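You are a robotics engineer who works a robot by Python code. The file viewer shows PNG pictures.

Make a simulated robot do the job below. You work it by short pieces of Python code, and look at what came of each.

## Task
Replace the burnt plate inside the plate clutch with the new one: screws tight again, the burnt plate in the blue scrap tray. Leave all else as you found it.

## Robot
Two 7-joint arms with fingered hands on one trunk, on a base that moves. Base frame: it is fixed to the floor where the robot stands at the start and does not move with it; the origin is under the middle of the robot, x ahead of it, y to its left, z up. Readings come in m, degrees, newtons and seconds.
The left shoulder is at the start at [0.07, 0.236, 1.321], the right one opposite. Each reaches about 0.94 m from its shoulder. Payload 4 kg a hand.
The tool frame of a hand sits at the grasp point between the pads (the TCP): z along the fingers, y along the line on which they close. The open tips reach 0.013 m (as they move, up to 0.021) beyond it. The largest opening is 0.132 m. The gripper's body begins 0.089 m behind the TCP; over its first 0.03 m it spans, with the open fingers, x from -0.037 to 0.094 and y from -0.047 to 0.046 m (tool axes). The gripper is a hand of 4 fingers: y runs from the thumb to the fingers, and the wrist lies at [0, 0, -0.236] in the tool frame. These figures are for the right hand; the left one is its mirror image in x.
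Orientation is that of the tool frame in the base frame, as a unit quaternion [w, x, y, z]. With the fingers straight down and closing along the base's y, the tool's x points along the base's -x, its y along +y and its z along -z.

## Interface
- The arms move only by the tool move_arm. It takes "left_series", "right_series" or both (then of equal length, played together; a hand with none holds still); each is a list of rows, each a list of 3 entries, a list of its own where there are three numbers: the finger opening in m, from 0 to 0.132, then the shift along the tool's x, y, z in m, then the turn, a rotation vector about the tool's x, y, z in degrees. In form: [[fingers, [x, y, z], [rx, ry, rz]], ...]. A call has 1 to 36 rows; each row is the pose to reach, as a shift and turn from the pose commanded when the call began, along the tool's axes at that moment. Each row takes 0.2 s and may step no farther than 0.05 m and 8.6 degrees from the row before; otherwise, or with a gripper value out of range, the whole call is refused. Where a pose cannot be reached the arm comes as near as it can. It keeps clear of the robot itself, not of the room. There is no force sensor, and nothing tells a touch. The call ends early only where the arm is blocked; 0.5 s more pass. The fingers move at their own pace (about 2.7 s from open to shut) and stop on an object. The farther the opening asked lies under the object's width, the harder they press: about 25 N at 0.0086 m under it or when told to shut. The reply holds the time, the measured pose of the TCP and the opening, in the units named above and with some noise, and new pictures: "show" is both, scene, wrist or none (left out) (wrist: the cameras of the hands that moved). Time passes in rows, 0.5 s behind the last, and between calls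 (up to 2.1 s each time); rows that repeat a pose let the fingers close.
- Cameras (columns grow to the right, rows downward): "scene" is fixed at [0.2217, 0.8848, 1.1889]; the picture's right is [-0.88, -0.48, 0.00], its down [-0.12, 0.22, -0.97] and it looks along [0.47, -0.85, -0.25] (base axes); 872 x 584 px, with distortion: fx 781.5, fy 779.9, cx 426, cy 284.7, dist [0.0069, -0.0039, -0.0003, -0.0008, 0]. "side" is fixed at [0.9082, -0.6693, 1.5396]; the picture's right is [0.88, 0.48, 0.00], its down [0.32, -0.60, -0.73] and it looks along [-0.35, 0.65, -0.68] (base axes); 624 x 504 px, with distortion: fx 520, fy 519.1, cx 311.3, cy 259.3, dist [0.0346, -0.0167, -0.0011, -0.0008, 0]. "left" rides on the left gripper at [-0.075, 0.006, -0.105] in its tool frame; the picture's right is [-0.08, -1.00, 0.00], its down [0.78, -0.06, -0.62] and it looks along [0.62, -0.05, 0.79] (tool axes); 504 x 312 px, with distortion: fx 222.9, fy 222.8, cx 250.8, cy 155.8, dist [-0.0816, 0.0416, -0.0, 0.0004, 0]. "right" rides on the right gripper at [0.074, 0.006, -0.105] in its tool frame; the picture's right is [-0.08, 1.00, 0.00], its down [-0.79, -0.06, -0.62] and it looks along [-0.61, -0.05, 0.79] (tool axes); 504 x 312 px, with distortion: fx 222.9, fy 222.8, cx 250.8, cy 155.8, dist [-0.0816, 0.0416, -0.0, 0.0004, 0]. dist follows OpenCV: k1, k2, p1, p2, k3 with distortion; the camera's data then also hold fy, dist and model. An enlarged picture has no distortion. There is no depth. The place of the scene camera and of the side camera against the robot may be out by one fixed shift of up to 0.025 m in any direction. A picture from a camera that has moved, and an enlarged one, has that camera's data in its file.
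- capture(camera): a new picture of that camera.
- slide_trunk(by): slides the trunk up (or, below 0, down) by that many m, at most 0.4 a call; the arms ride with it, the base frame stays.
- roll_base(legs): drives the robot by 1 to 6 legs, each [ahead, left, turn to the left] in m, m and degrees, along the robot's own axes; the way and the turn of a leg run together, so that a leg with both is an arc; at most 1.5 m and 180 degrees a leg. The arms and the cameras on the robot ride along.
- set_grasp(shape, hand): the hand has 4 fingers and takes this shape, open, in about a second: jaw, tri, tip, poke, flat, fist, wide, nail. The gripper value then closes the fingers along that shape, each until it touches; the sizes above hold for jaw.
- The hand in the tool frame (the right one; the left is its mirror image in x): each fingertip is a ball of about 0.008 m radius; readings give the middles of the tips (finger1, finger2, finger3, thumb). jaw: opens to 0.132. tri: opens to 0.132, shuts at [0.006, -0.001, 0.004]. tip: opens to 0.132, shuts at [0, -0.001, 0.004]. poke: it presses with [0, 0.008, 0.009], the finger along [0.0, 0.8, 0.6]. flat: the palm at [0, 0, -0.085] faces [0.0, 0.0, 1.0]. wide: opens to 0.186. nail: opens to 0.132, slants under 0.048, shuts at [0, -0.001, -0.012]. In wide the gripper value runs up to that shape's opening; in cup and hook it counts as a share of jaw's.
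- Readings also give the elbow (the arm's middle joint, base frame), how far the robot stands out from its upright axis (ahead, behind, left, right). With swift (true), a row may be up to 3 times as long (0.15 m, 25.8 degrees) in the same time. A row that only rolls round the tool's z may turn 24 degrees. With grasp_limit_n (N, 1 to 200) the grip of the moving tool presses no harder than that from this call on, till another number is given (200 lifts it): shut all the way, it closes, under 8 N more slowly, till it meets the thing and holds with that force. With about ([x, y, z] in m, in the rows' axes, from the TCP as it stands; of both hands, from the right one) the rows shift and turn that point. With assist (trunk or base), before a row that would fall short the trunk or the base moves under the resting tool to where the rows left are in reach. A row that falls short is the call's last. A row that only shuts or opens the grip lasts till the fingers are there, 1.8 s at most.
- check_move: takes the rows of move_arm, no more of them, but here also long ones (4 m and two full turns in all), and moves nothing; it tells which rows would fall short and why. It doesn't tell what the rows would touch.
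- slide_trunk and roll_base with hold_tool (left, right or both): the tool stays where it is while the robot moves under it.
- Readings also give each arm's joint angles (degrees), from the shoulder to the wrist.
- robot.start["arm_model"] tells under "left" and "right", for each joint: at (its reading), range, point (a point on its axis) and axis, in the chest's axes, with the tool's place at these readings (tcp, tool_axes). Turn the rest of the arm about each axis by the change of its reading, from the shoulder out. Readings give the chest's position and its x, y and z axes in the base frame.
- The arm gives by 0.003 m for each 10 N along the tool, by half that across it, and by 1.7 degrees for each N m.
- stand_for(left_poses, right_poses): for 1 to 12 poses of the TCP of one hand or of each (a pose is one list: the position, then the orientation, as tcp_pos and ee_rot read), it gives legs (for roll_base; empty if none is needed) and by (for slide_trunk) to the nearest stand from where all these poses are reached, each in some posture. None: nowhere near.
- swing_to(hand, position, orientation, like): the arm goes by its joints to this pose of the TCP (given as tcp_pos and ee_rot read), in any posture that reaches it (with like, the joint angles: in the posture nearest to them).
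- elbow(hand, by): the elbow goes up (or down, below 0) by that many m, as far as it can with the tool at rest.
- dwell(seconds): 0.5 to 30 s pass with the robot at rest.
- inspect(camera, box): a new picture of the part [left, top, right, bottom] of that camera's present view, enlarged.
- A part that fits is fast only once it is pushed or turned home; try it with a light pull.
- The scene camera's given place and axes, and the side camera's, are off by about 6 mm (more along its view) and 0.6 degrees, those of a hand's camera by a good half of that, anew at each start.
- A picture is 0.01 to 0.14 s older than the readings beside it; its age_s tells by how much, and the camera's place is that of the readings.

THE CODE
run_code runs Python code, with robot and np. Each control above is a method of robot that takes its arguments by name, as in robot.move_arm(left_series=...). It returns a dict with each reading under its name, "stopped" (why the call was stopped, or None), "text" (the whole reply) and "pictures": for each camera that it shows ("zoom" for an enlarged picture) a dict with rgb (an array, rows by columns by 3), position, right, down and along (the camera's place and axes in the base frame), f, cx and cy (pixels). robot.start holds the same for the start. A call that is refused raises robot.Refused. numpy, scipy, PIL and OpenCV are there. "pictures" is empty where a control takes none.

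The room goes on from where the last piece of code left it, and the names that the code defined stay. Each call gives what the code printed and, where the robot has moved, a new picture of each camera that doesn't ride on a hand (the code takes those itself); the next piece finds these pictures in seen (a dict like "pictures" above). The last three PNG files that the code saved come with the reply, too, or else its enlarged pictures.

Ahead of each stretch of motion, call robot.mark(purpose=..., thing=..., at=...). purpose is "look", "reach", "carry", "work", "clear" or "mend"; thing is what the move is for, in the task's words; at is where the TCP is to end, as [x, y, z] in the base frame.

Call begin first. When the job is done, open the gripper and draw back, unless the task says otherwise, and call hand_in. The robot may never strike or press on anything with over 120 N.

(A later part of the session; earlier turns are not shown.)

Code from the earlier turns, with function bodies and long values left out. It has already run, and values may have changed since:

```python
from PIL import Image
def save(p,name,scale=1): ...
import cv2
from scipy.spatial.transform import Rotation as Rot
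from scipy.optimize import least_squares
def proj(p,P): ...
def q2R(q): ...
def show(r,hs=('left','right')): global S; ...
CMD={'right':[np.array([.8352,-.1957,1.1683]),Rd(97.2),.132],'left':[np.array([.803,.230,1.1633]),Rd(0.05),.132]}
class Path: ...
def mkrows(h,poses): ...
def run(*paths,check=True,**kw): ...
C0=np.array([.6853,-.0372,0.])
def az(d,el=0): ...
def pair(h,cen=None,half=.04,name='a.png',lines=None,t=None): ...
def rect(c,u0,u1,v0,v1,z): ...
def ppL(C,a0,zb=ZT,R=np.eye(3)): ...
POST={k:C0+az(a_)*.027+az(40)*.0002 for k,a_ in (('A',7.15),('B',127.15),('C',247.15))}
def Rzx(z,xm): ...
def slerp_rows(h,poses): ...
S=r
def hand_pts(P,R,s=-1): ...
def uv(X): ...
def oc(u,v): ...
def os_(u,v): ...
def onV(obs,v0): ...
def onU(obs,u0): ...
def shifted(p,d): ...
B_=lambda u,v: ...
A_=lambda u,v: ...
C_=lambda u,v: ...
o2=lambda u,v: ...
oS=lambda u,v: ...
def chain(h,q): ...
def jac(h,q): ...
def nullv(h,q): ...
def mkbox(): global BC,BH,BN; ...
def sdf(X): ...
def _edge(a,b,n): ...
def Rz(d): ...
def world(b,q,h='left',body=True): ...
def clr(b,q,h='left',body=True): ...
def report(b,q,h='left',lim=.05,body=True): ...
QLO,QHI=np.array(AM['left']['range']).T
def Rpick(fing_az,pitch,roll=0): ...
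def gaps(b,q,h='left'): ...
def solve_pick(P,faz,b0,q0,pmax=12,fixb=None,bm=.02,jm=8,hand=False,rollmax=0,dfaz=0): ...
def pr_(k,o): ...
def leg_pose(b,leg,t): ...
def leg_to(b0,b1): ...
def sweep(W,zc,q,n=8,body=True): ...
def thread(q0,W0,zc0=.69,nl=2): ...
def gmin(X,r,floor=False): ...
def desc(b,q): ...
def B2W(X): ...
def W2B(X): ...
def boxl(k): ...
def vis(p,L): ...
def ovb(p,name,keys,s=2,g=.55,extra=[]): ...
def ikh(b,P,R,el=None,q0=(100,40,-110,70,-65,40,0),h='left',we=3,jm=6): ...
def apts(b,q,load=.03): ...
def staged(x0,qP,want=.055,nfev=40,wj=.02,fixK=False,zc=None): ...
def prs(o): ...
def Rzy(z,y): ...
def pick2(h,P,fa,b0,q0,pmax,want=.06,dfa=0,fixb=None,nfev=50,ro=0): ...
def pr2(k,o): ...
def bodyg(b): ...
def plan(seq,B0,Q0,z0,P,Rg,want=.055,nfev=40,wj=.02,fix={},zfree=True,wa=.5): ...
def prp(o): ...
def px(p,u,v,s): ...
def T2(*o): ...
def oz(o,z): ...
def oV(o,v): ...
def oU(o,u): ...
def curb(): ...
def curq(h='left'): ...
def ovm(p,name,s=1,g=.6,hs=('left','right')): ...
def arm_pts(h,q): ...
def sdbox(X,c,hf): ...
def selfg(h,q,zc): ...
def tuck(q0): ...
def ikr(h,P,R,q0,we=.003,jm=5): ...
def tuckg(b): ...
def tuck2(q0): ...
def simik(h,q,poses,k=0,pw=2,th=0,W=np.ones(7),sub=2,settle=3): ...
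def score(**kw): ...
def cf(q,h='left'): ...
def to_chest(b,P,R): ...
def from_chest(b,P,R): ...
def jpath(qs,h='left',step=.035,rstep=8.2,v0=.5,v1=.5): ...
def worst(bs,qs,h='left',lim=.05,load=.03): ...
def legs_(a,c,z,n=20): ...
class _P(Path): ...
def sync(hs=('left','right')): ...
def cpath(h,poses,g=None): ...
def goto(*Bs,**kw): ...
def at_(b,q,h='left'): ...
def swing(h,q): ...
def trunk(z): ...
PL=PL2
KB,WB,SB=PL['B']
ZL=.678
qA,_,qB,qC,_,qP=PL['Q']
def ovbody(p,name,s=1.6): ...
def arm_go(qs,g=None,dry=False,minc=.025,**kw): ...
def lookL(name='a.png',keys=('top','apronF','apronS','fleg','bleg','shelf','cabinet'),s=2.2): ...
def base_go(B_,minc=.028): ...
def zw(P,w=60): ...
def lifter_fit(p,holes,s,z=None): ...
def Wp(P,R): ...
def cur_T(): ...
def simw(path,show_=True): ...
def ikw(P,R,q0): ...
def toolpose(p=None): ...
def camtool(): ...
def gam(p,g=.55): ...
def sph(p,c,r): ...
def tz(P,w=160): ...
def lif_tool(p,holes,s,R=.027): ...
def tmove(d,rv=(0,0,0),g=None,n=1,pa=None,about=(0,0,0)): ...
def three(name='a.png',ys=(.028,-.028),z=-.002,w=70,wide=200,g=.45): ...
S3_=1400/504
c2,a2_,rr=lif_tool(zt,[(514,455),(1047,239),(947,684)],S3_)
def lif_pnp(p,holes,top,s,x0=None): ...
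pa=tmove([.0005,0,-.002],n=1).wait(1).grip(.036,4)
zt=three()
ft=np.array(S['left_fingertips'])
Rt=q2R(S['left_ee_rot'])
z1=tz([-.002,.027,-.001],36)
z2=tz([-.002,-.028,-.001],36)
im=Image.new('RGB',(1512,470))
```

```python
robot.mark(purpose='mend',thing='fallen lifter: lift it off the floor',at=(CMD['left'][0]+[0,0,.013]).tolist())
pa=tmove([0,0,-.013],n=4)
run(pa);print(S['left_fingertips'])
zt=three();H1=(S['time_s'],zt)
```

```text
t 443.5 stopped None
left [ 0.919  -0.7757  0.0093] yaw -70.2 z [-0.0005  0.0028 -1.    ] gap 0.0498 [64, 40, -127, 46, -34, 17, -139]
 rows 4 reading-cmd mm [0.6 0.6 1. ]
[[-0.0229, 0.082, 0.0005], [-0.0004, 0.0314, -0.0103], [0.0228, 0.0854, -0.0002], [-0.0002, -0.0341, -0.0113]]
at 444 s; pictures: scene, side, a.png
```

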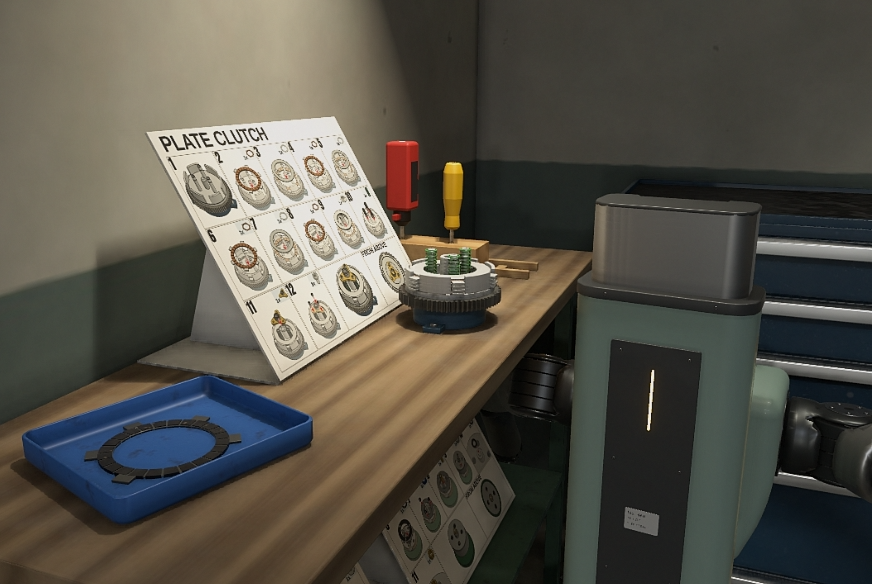

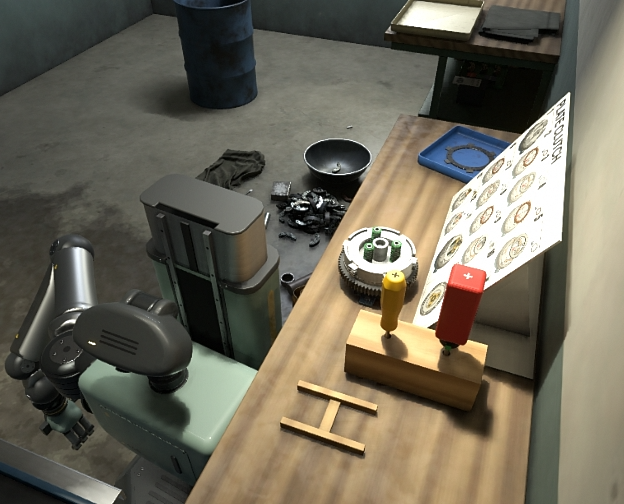

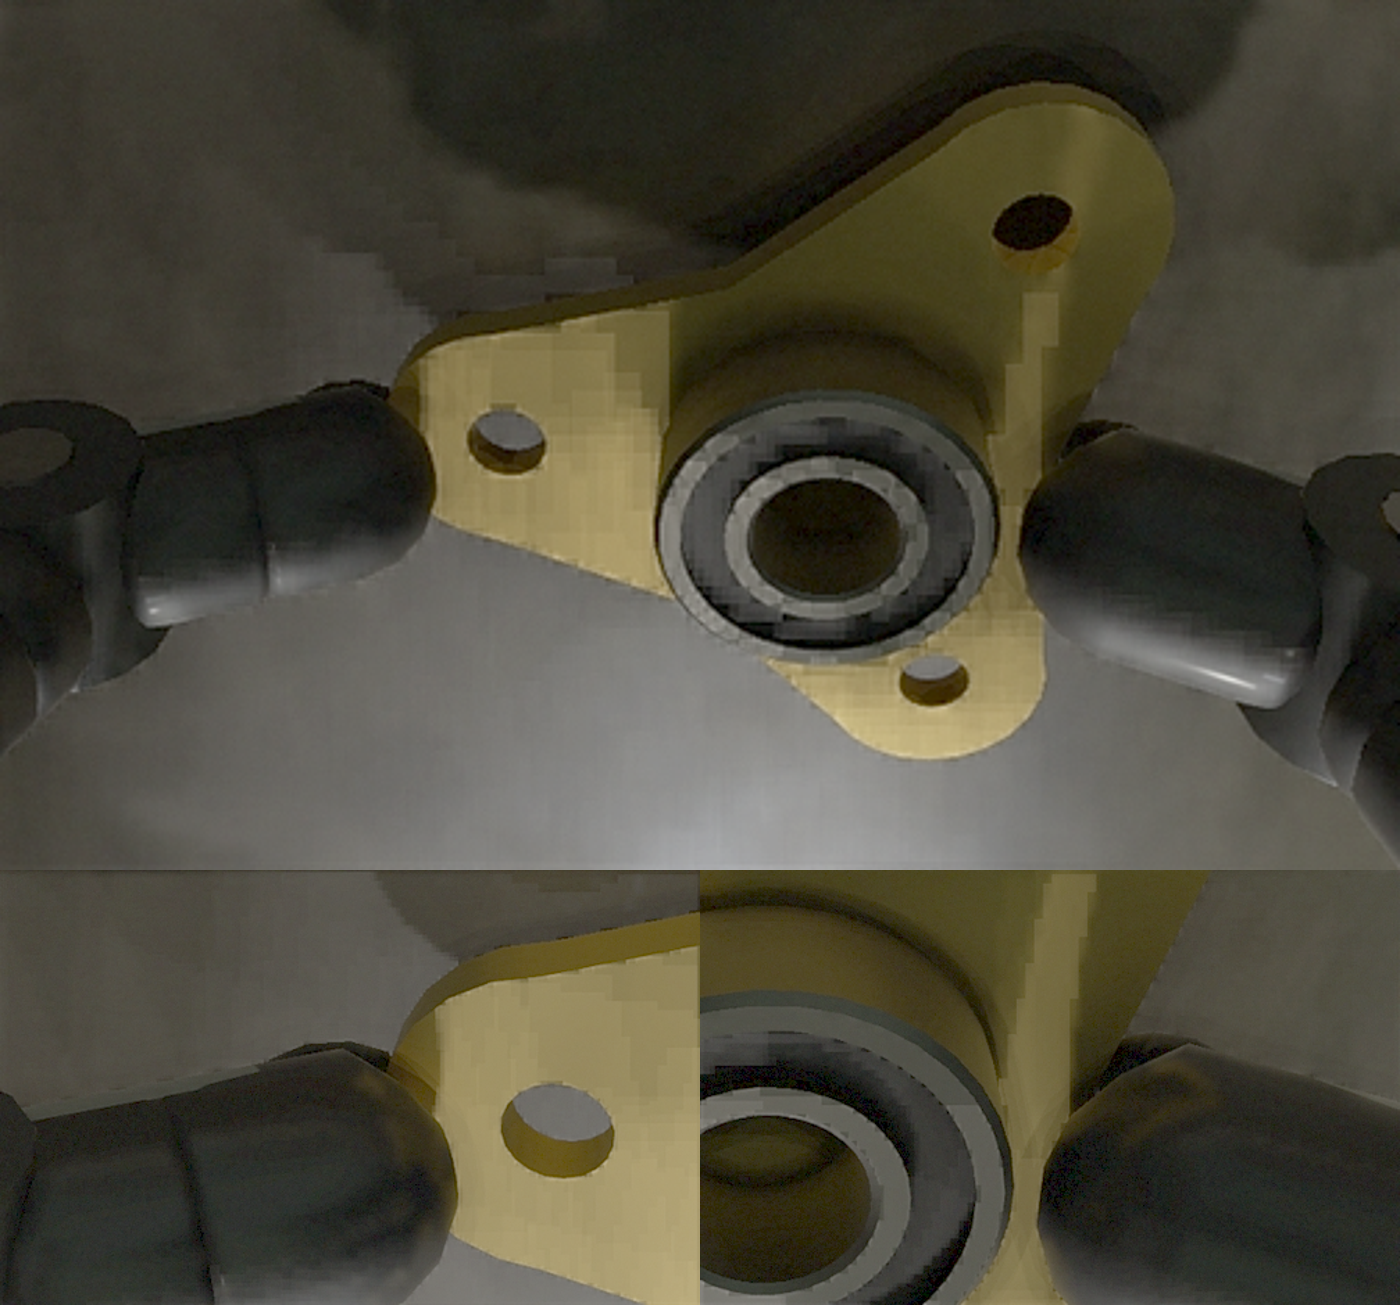

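```python
xl3=lif_pnp(zt,[(507,440),(1036,234),(934,680)],(826,534),S3_)
def edges_fit(p,x0,pts3,half=10):
    return None
def track(a,b,pts,s,w=22):
    "follow small patches from picture a to b (pixel places given at scale s)"
    A=cv2.cvtColor(gam(a)['rgb'],cv2.COLOR_RGB2GRAY);B=cv2.cvtColor(gam(b)['rgb'],cv2.COLOR_RGB2GRAY)
    P=((np.array(pts,np.float32)+.5)/s-.5).reshape(-1,1,2);Q,st,_=cv2.calcOpticalFlowPyrLK(A,B,P,None,winSize=(2*w+1,2*w+1),maxLevel=2)
    return (Q.reshape(-1,2)+.5)*s-.5
LP=[(507,440),(1036,234),(934,680),(826,534)]
r=robot.dwell(seconds=3);show(r,['left']);print(S['left_fingertips'])
zt=three();LP2=track(H1[1],zt,LP,S3_);print((LP2-LP).round(1));xl4=lif_pnp(zt,LP2[:3],LP2[3],S3_)
```

```text
pos [ 1.77 -8.44 -1.28] rot [1.71 1.27 0.27] res 0.24
t 446.5 stopped None
left [ 0.9189 -0.7757  0.0093] yaw -70.2 z [-0.0021  0.0039 -1.    ] gap 0.0498 [64, 40, -127, 46, -34, 17, -139]
[[-0.0229, 0.082, 0.0005], [-0.0004, 0.0314, -0.0103], [0.0224, 0.0833, 0.0019], [-0.0002, -0.0341, -0.0113]]
[[ 0.1  0.1]
 [ 0.1 -0.2]
 [ 0.1  0.4]
 [-0.2 -0.1]]
pos [ 1.77 -8.44 -1.3 ] rot [1.75 1.37 0.27] res 0.25
at 447 s; pictures: scene, side, a.png
```

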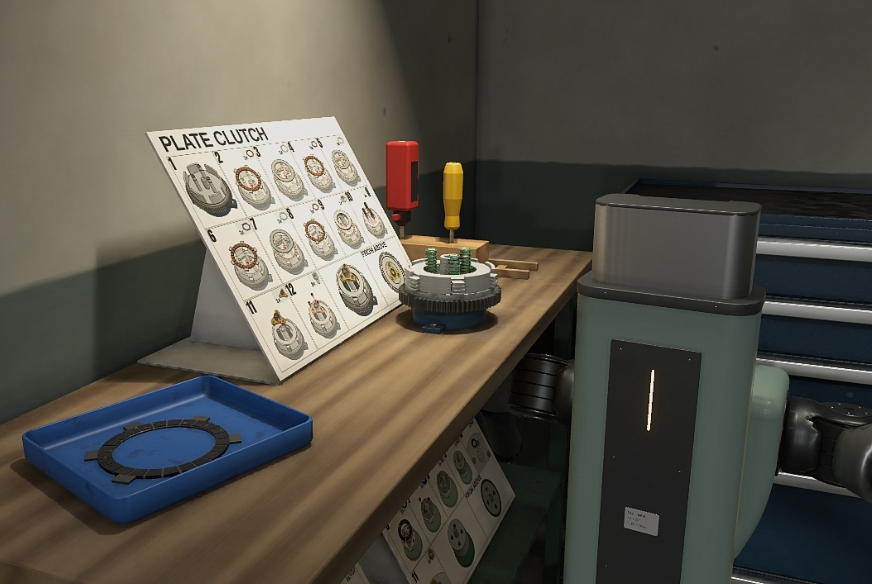

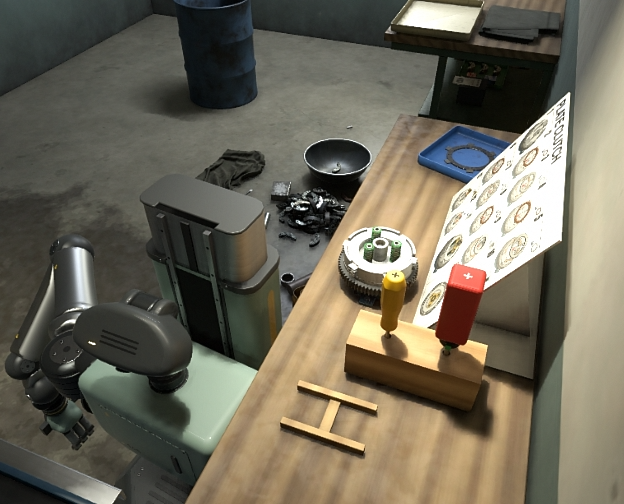

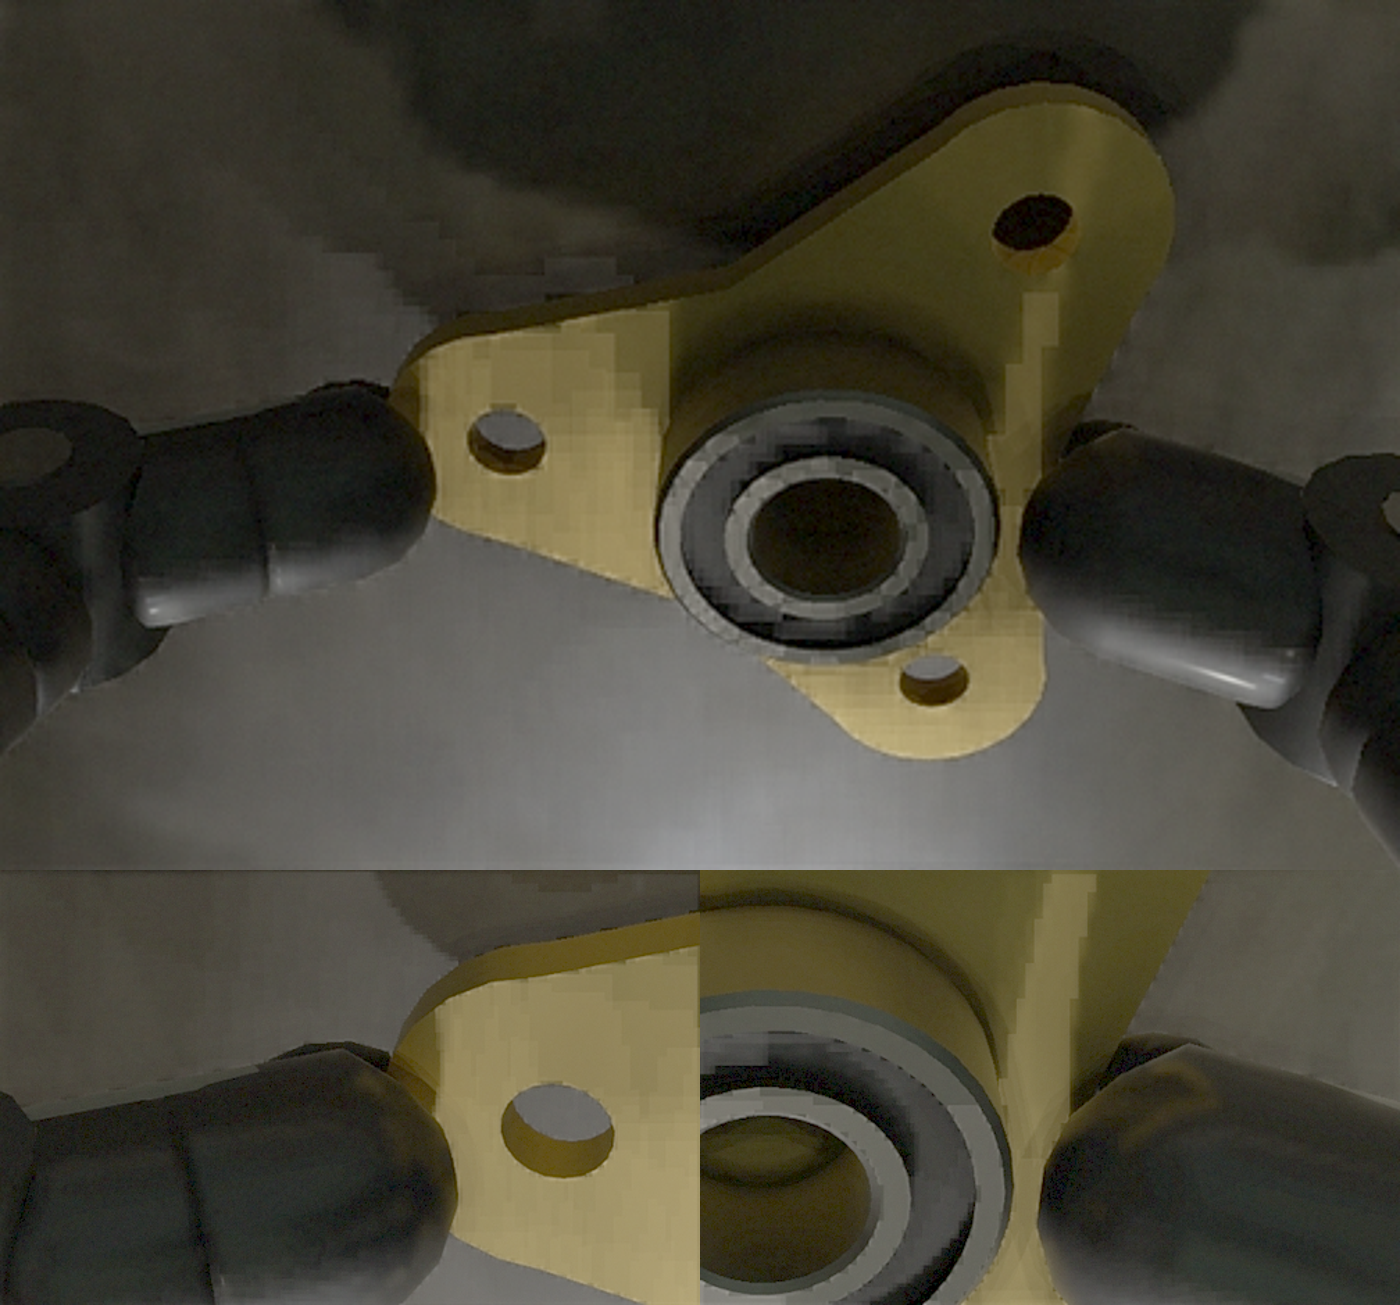

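```python
robot.mark(purpose='mend',thing='fallen lifter: seat the grip deeper',at=(CMD['left'][0]-[0,0,.0155]).tolist())
pa=tmove([0,0,.008],(.9,0,0),n=2);tmove([0,0,.0075],(.6,0,0),n=3,pa=pa)
run(pa);print(S['left_fingertips'])
zp=tz([0,0,-.002],200);LP3=track(zt,zp,LP2,S3_);lif_pnp(zp,LP3[:3],LP3[3],S3_)
robot.mark(purpose='mend',thing='fallen lifter: lift it off the floor',at=(CMD['left'][0]+[0,0,.02]).tolist())
pa=tmove([0,0,-.008],(-.9,0,0),n=3);tmove([0,0,-.012],(-.6,0,0),n=2,pa=pa)
run(pa);print(S['left_fingertips'])
zn=three();LP4=track(zt,zn,LP2,S3_);print(LP4.round());xl=lif_pnp(zn,LP4[:3],LP4[3],S3_)
```

```text
t 447.9 stopped None
left [ 0.9166 -0.7793  0.0021] yaw -69.4 z [ 0.0257  0.009  -0.9996] gap 0.0498 [62, 37, -128, 42, -35, 18, -138]
 rows 5 reading-cmd mm [-1.7 -3.   9.3]
[[-0.0234, 0.0851, -0.0009], [-0.0004, 0.0314, -0.0103], [0.0234, 0.0873, -0.0011], [-0.0002, -0.0341, -0.0113]]
pos [ 1.71 -8.46 -1.32] rot [1.86 0.89 0.38] res 0.41
t 449.4 stopped None
left [ 0.9189 -0.7752  0.0136] yaw -70.0 z [-0.0023 -0.0033 -1.    ] gap 0.0498 [64, 41, -127, 48, -34, 16, -139]
 rows 5 reading-cmd mm [0.3 1.  0.8]
[[-0.0224, 0.0814, 0.0012], [-0.0004, 0.0314, -0.0103], [0.023, 0.0825, 0.0023], [-0.0002, -0.0341, -0.0113]]
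[[ 507.  440.]
 [1036.  234.]
 [ 934.  680.]
 [ 826.  534.]]
pos [ 1.78 -8.44 -1.26] rot [1.71 1.37 0.26] res 0.29
at 449 s; pictures: scene, side, a.png
```

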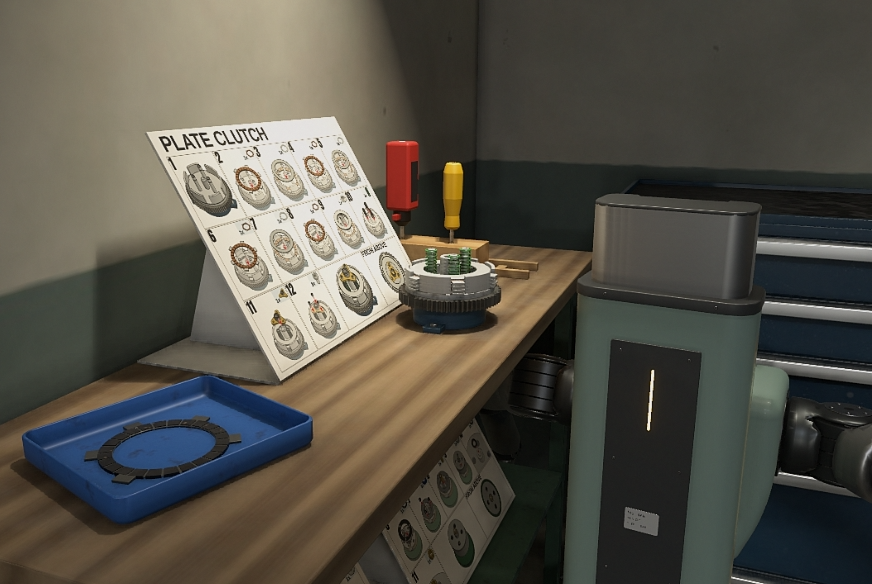

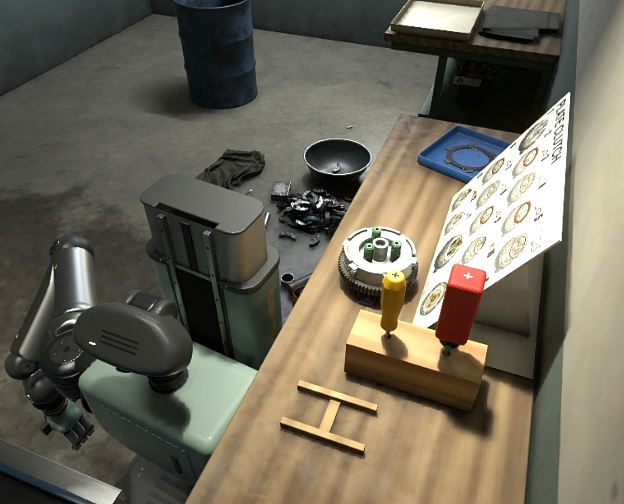

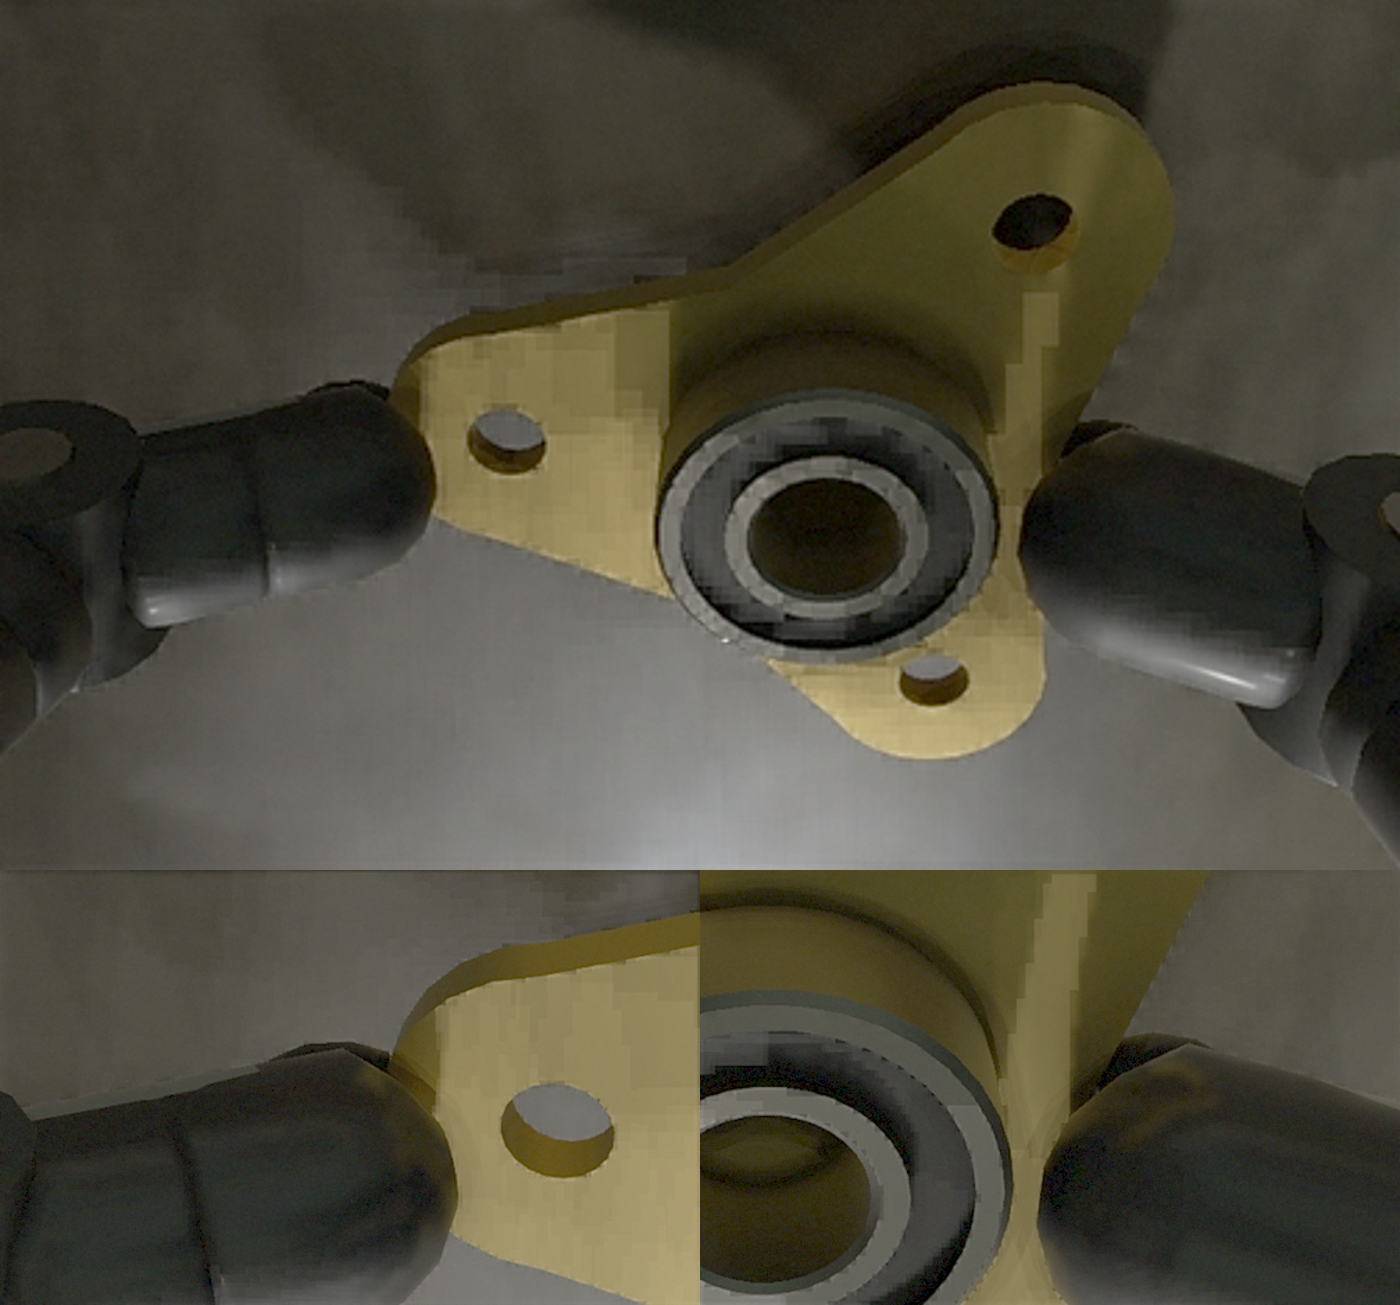

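```python
REFL=(zn,LP4)
def held():
    z=tz([0,0,-.002],200);Q=track(REFL[0],z,REFL[1],S3_);print('shift px',(Q-REFL[1]).round().astype(int).tolist(),'gap',S['left_finger_gap']);lif_pnp(z,Q[:3],Q[3],S3_);return z
_apts=apts
def apts(b,q,load=None): return _apts(b,q,LOAD if load is None else load)
_worst=worst
def worst(bs,qs,h='left',lim=.05,load=None): return _worst(bs,qs,h,lim,LOAD if load is None else load)
LOAD=.036
qC2=qC.copy();qC2[3]+=3
robot.mark(purpose='mend',thing='lifter: carry it out of the corner',at=at_(np.r_[WB,ZL],qB))
arm_go([PL['Q'][4],qC2],step=.03,v0=.4,v1=.4);z=held()
assert abs(S['left_finger_gap']-.0498)<.002
base_go(WB);z=held();save(gam(z),'a.png',2)
```

```text
rows 14 pred [  91.   47. -112.   50.  -64.   30. -114.] fing-backwall:38 ua-fleg:42 ua-poster:44 cam-sidewall:44 thumb-sidewall:49
t 452.6 stopped None
left [ 0.8793 -0.9092  0.2942] yaw -29.6 z [-0.2737 -0.099  -0.9567] gap 0.0498 [91, 46, -114, 48, -65, 31, -114]
 rows 14 reading-cmd mm [ 0.4 -0.5  1.7]
 now cam-sidewall:44 thumb-sidewall:49 ua-fleg:49
shift px [[-1, -3], [0, 1], [-8, -15], [1, -4]] gap 0.0498
pos [ 2.   -8.33 -0.09] rot [-0.29 -0.62  1.1 ] res 0.59
L fa-fleg:35 ua-poster:42 cam-sidewall:44 el-fleg:47 thumb-sidewall:49 ua-fleg:49 | R  | body 0.022
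t 454.4 stopped None
left [ 0.8466 -0.7127  0.2928] yaw -8.6 z [-0.2195 -0.1974 -0.9554] gap 0.0498 [91, 46, -113, 49, -64, 30, -113]
right [-0.1873 -0.5054  0.2114] yaw -67.2 z [ 0.0149  0.0261 -0.9995] gap 0.0208 [85, 136, -131, 138, -55, -27, -10]
base [  0.1586  -0.3024 -76.05     0.6761] err [4.  2.4 0.2]
 now fa-fleg:44 body 0.043
shift px [[-2, -4], [0, 0], [-3, 1], [-1, -2]] gap 0.0498
pos [ 1.7  -8.32 -1.2 ] rot [1.99 1.69 0.72] res 0.49
at 454 s; pictures: scene, side, a.png
```

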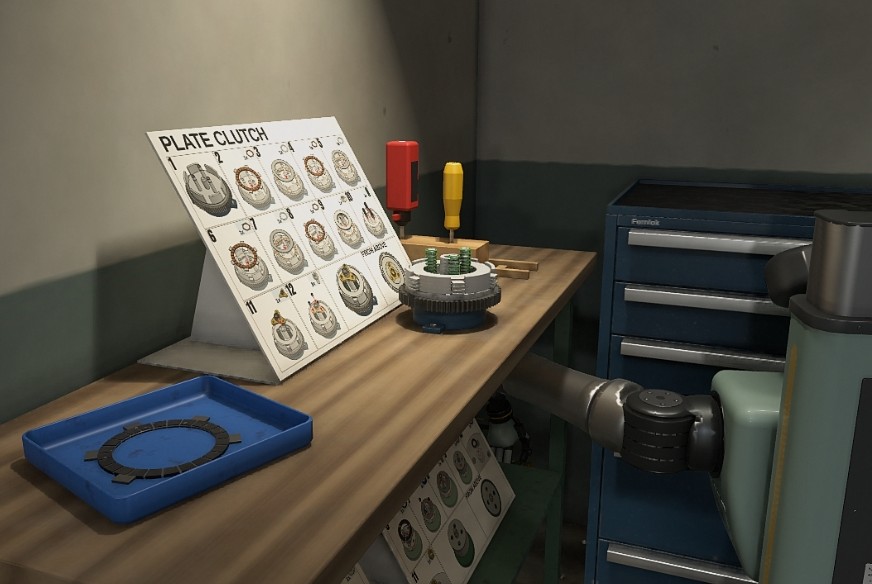

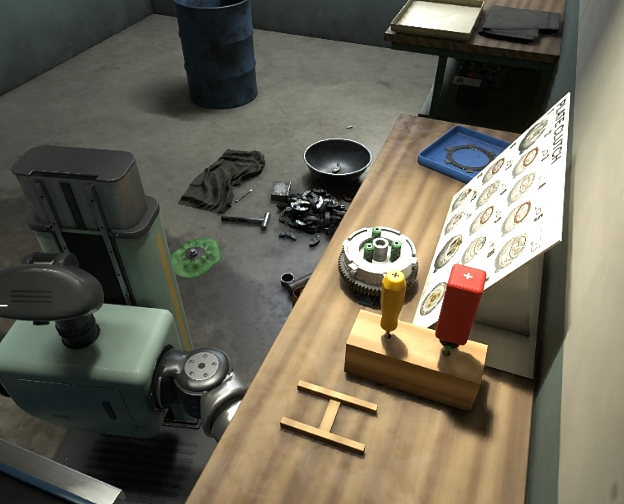

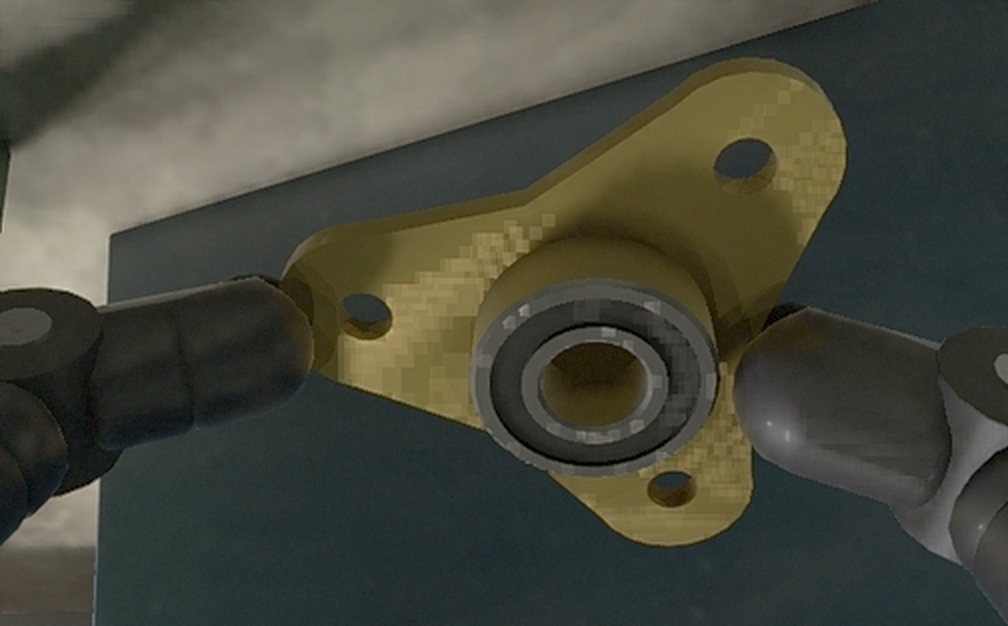

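```python
arm_go([qB],v0=.4,v1=.4);z=held();save(gam(z),'a.png',2)
assert abs(S['left_finger_gap']-.0498)<.002
KO=KB+[.010,.004,0]
robot.mark(purpose='mend',thing='lifter: carry it out from under the bench',at=at_(np.r_[KO,ZL],qA))
base_go(KO);z=held();save(gam(z),'b.png',2)
Q=arm_go([PL['Q'][1],qA],dry=True);print('up',worst([np.r_[curb()[:3],z_] for z_ in np.linspace(ZL,1.3,30)],[Q[-1]]*99,lim=.07),'|',worst([np.r_[curb()[:3],z_] for z_ in np.linspace(ZL,1.3,30)],[curq('right')]*99,'right',lim=.07,load=0))
```

```text
rows 19 pred [  93.   56.  -84.   57.  -14.   15. -108.] el-poster:36 fa-poster:36 cam-backwall:42 fa-fleg:45 load-sidewall:49
t 459.1 stopped None
left [ 0.9416 -0.9284  0.6978] yaw -65.5 z [ 0.0807 -0.9931 -0.0846] gap 0.0497 [92, 56, -82, 57, -15, 15, -109]
 rows 19 reading-cmd mm [-1.3 -2.  -0.7]
 now el-poster:35 fa-poster:35 cam-backwall:43 load-sidewall:49
shift px [[-1, -2], [-635, -41], [-4, -3], [1, -5]] gap 0.0497
pos [ -9.47   4.02 -14.43] rot [ 45.89 -20.3  -51.45] res 76.29
L el-poster:35 fa-poster:35 fing-poster:36 cam-poster:38 cam-backwall:43 load-fleg:44 thumb-apronS:47 wr-poster:48 load-sidewall:49 | R  | body 0.043
t 461.9 stopped None
left [ 0.7615 -0.4615  0.6995] yaw -52.4 z [ 0.3028 -0.9493 -0.085 ] gap 0.0497 [92, 56, -82, 57, -15, 15, -109]
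right [-0.434  -0.3039  0.2101] yaw -54.2 z [ 0.0065  0.0304 -0.9995] gap 0.0208 [85, 136, -131, 138, -55, -27, -10]
base [ -0.1113   0.0132 -62.65     0.675 ] err [-2.3 -3.   0.2]
 now fing-poster:35 body 0.134
shift px [[110, 79], [-149, -97], [-4, -2], [-4, -7]] gap 0.0497
pos [ 12.47 -10.03  14.05] rot [ 29.55  26.13 -25.39] res 22.27
rows 13 pred [  85.   83.  -81.  115.  -11.   19. -102.] fing-poster:46 load-fleg:46
up cam-top:41 w5-top:41 el-top:42 wr-top:45 fa-top:46 palm-top:66 | w5-vice:62
at 462 s; pictures: scene, side, a.png, b.png
```

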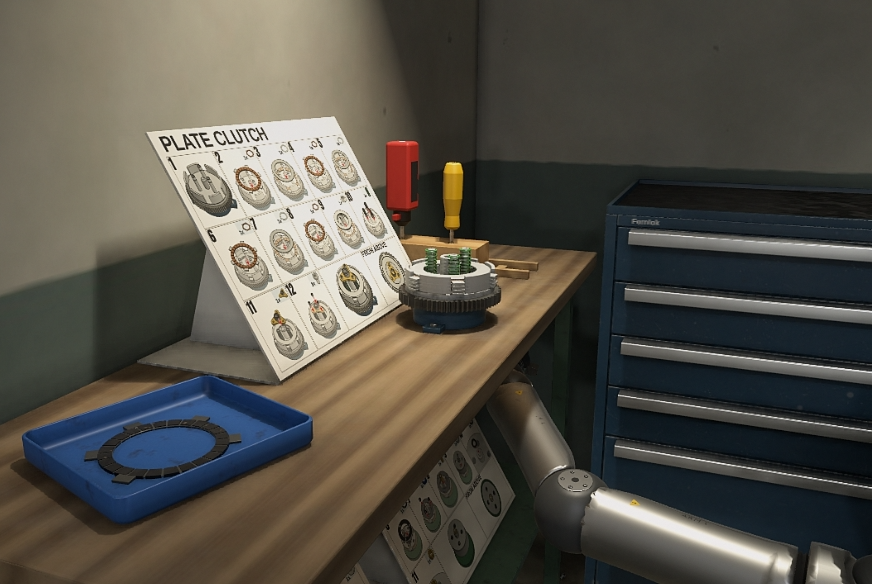

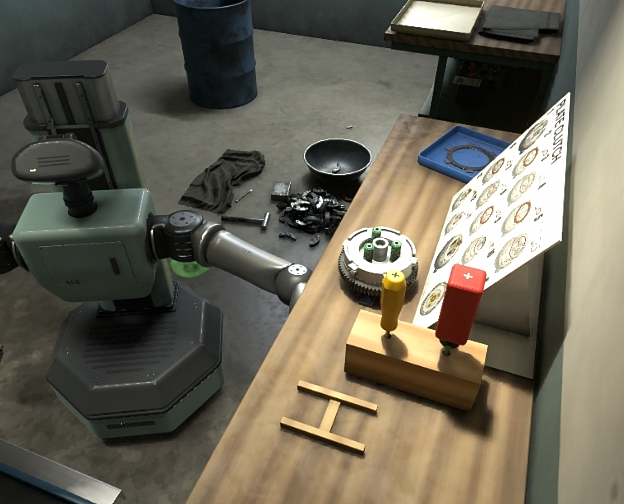

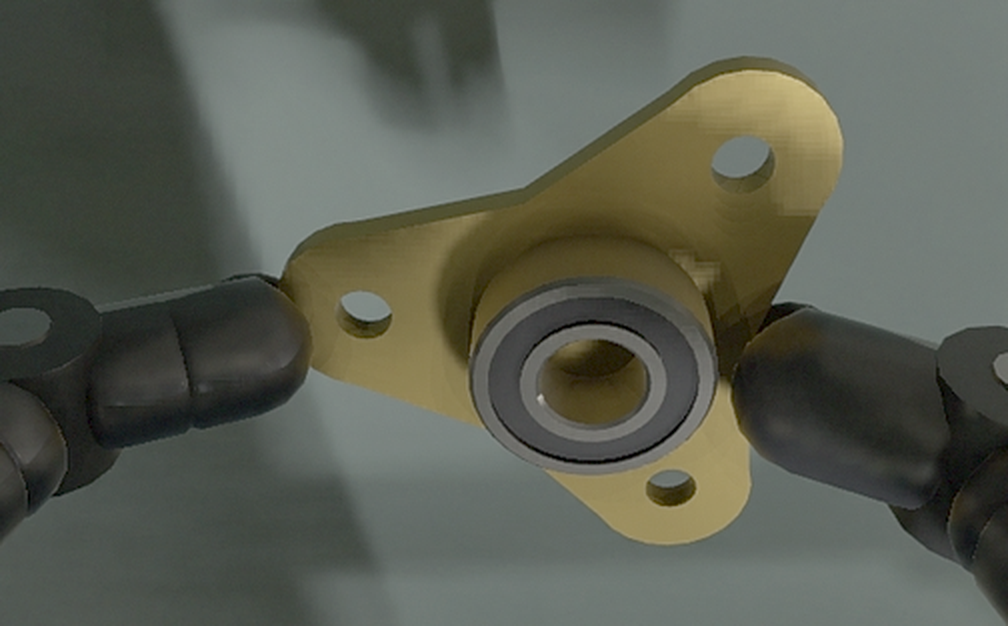

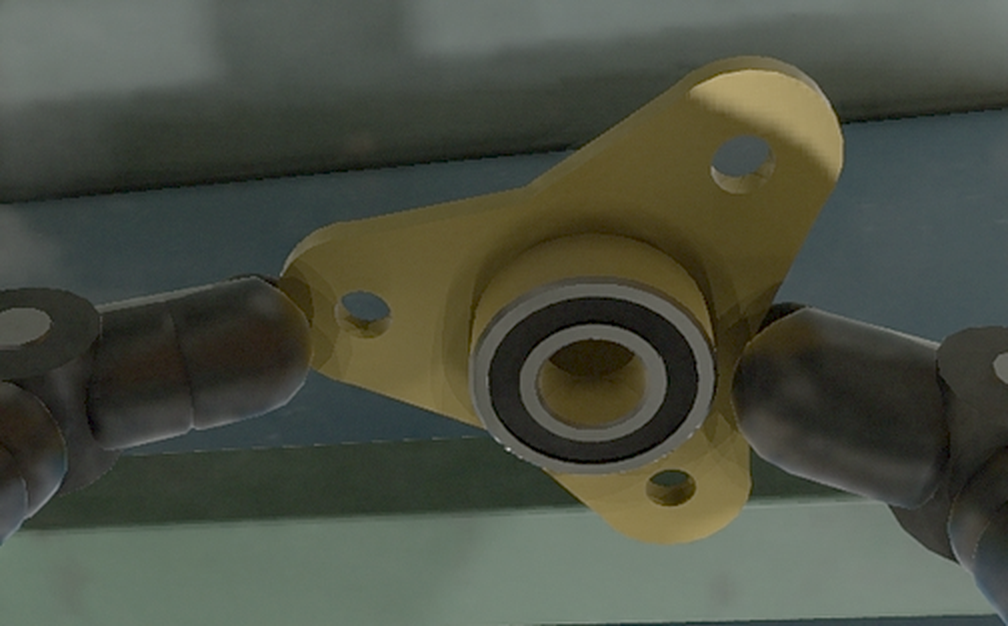

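```python
CB=W2B(np.array([C0[0],C0[1],0]));print(CB,{k:W2B(np.r_[v[:2],0]).round(4) for k,v in POST.items()})
b=curb()
for zc in(1.075,1.15,1.22,1.30,1.36):
    for fa in(0,120,240):
        bb=np.r_[b[:3],zc];P=CB+az(fa)*.0085+[0,0,.981]
        q,e=ikh(bb,P,Rpick(fa,0),q0=np.array([115,60,-120,55,-75,20,(fa-276+180+60)%360-180.]),jm=3);X,r,T,R=world(bb,q,body=False)
        q2,e2=ikh(bb,P+[0,0,.05],Rpick(fa,0),q0=q,jm=3)
        print(zc,fa,q.round(),'e %.1f %.1f'%(e,e2),'el',X[10].round(2),'margin %.0f %.0f'%(np.minimum(q-QLO,QHI-q).min(),np.minimum(q2-QLO,QHI-q2).min()))
```

```text
[ 0.6753 -0.1222  0.    ] {'A': array([ 0.7025, -0.1221,  0.    ]), 'B': array([ 0.662 , -0.0987,  0.    ]), 'C': array([ 0.662 , -0.1455,  0.    ])}
1.075 0 [ 144.   64. -144.   65.  -81.   20.  147.] e 81.5 102.5 el [0.45 0.1  1.2 ] margin 3 3
1.075 120 [ 146.   65. -144.   67.  -81.   19.  -91.] e 89.6 110.6 el [0.45 0.1  1.2 ] margin 3 3
1.075 240 [ 145.   64. -144.   68.  -81.   20.   30.] e 81.5 102.4 el [0.45 0.1  1.2 ] margin 3 3
1.15 0 [ 137.   65. -144.   65.  -81.   20.  147.] e 44.7 69.9 el [0.46 0.09 1.25] margin 3 3
1.15 120 [ 139.   67. -144.   69.  -81.   19.  -91.] e 52.5 78.0 el [0.46 0.1  1.25] margin 3 3
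1.15 240 [ 138.   65. -144.   69.  -81.   20.   30.] e 44.8 70.0 el [0.46 0.09 1.26] margin 3 3
1.22 0 [ 130.   64. -144.   64.  -81.   22.  147.] e 5.6 33.9 el [0.47 0.07 1.31] margin 3 3
1.22 120 [ 133.   67. -144.   69.  -81.   19.  -91.] e 12.3 41.5 el [0.47 0.09 1.31] margin 3 3
1.22 240 [ 131.   64. -144.   68.  -81.   21.   30.] e 5.5 34.0 el [0.47 0.07 1.31] margin 3 3
1.3 0 [ 115.   66. -135.   63.  -75.   18.  148.] e 0.0 0.0 el [0.47 0.07 1.35] margin 9 4
1.3 120 [ 118.   69. -135.   68.  -76.   16.  -90.] e 0.0 0.0 el [0.47 0.09 1.35] margin 8 3
1.3 240 [ 116.   67. -135.   67.  -76.   17.   31.] e 0.0 0.0 el [0.47 0.07 1.35] margin 8 4
1.36 0 [ 103.   66. -128.   61.  -69.   17.  149.] e 0.0 0.0 el [0.48 0.06 1.38] margin 15 10
1.36 120 [ 105.   69. -128.   66.  -70.   14.  -90.] e 0.0 0.0 el [0.48 0.08 1.38] margin 14 9
1.36 240 [ 104.   67. -128.   65.  -69.   15.   31.] e 0.0 0.0 el [0.48 0.06 1.38] margin 15 10
at 462 s; pictures: none, as the robot has not moved
```

```python
arm_go([PL['Q'][1],qA],v0=.4,v1=.4)
b=curb();print('up',worst([np.r_[b[:3],z_] for z_ in np.linspace(ZL,1.35,40)],[curq()]*99,lim=.06))
assert abs(S['left_finger_gap']-.0498)<.002
robot.mark(purpose='mend',thing='lifter: raise it to the bench',at=at_(np.r_[b[:3],1.35],curq()))
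trunk(1.35)
RL_=Rpick(120,0)@Rot.from_rotvec(np.radians([-1.4,-.75,-.3])).as_matrix()
PT_=CB+[0,0,.977+.004+.03]-RL_@np.array([.0017,-.0084,-.0013])
PW,RW_=Wp(PT_,RL_);P0=CMD['left'][0]
pa=Path('left').curve([B2W([.50,-.33,1.22])[0],B2W([.64,-.13,1.12])[0]],PW,RW_,step=.04,rot=(0,.85),v0=.4,v1=.25)
Q=simw(pa);print(np.minimum(Q-QLO,QHI-Q).min().round(),[W2B(e[0]).round(2).tolist() for e in pa.p[::2]])
print(robot.check_move(left_series=mkrows('left',pa.p))['text'][:200])
```

```text
rows 13 pred [  85.   83.  -81.  115.  -11.   19. -102.] fing-poster:44 load-fleg:46
t 465.0 stopped None
left [ 0.4331 -0.3755  0.6604] yaw -75.1 z [-0.2575 -0.9599 -0.1109] gap 0.0497 [82, 83, -77, 115, -11, 18, -102]
 rows 13 reading-cmd mm [-0.1 -0.1 -0.9]
 now 
up cam-top:41 w5-top:42 el-top:42 wr-top:46 fa-top:47
t 469.3 stopped None
left [ 0.4333 -0.3749  0.9967] yaw -75.1 z [-0.2575 -0.9599 -0.1109] gap 0.0497 [82, 83, -78, 115, -11, 18, -102]
t 473.8 stopped None
left [ 0.4339 -0.3758  1.3318] yaw -75.1 z [-0.2575 -0.9599 -0.1109] gap 0.0497 [82, 83, -78, 115, -11, 18, -102]
chest [-0.1114, -0.0034, 1.3495]
rows 19 pred [ 110.   70. -127.   66.  -78.   13.  -91.] fing-items:22 thumb-items:23 load-items:29 cam-bposter:41
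0.0 [[0.39, -0.42, 1.32], [0.42, -0.4, 1.3], [0.45, -0.36, 1.27], [0.49, -0.32, 1.23], [0.54, -0.27, 1.19], [0.58, -0.22, 1.15], [0.61, -0.17, 1.11], [0.64, -0.14, 1.07], [0.66, -0.12, 1.03], [0.67, -0.11, 1.01]]
every row is in reach
left fingertips at the last pose, as now bent (base frame): [[0.653, 0.049, 1.014], [0.665, -0.005, 1.023], [0.616, 0.021, 1.012], [0.705, -0.058, 1.023]]
at 474 s; pictures: scene, side
```

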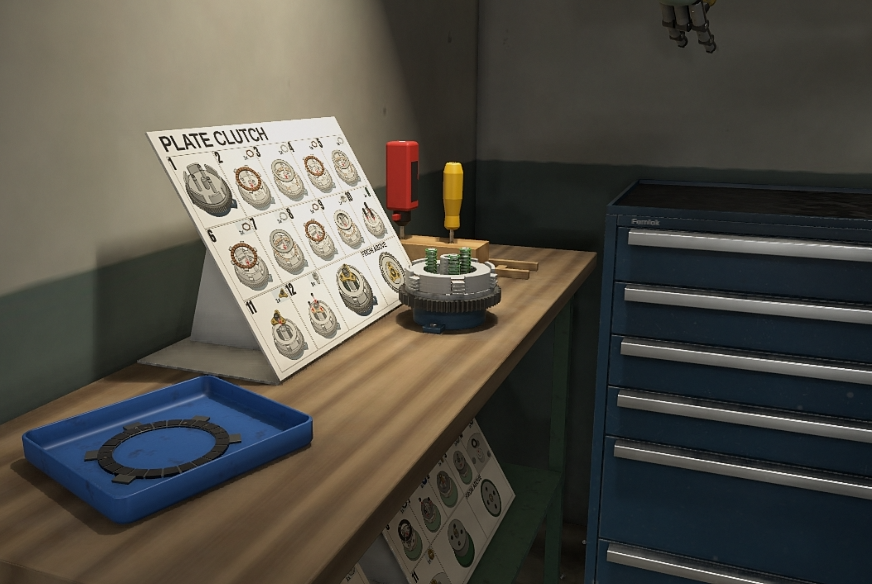

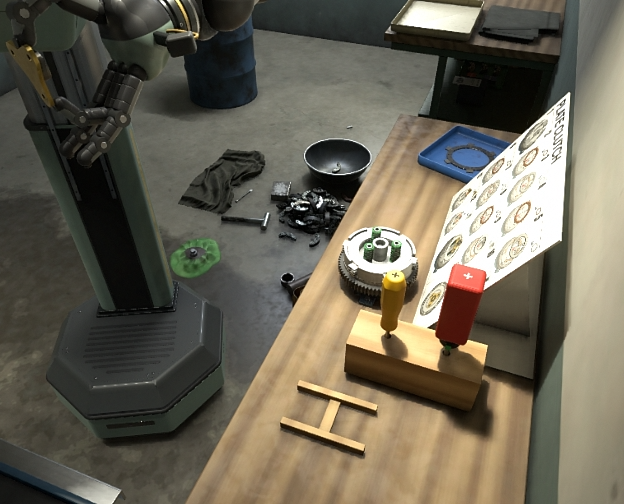

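```python
pa=Path('left').curve([B2W([.50,-.33,1.18])[0],B2W([.65,-.13,1.08])[0]],PW,RW_,step=.04,rot=(.02,1),v0=.5,v1=.25)
Q=simw(pa);print(np.minimum(Q-QLO,QHI-Q).min().round())
robot.mark(purpose='carry',thing='lifter onto the three posts',at=(PW-[0,0,.03]).tolist())
run(pa)
zt=tz([-.005,0,.01],230);save(gam(zt,.8),'a.png',S3_)
pair('left',cen=C0+[0,0,.99],half=.05,name='b.png')
```

```text
rows 18 pred [ 101.   71. -111.   64.  -82.    7.  -94.] fing-items:22 thumb-items:23 load-items:29 cam-bposter:41
1.0
t 478.0 stopped None
left [ 0.6846 -0.0294  1.0134] yaw 37.4 z [ 0.0012  0.0278 -0.9996] gap 0.0497 [99, 71, -108, 64, -84, 6, -95]
 rows 18 reading-cmd mm [3.1 0.1 3.5]
at 478 s; pictures: scene, side, a.png, b.png
```

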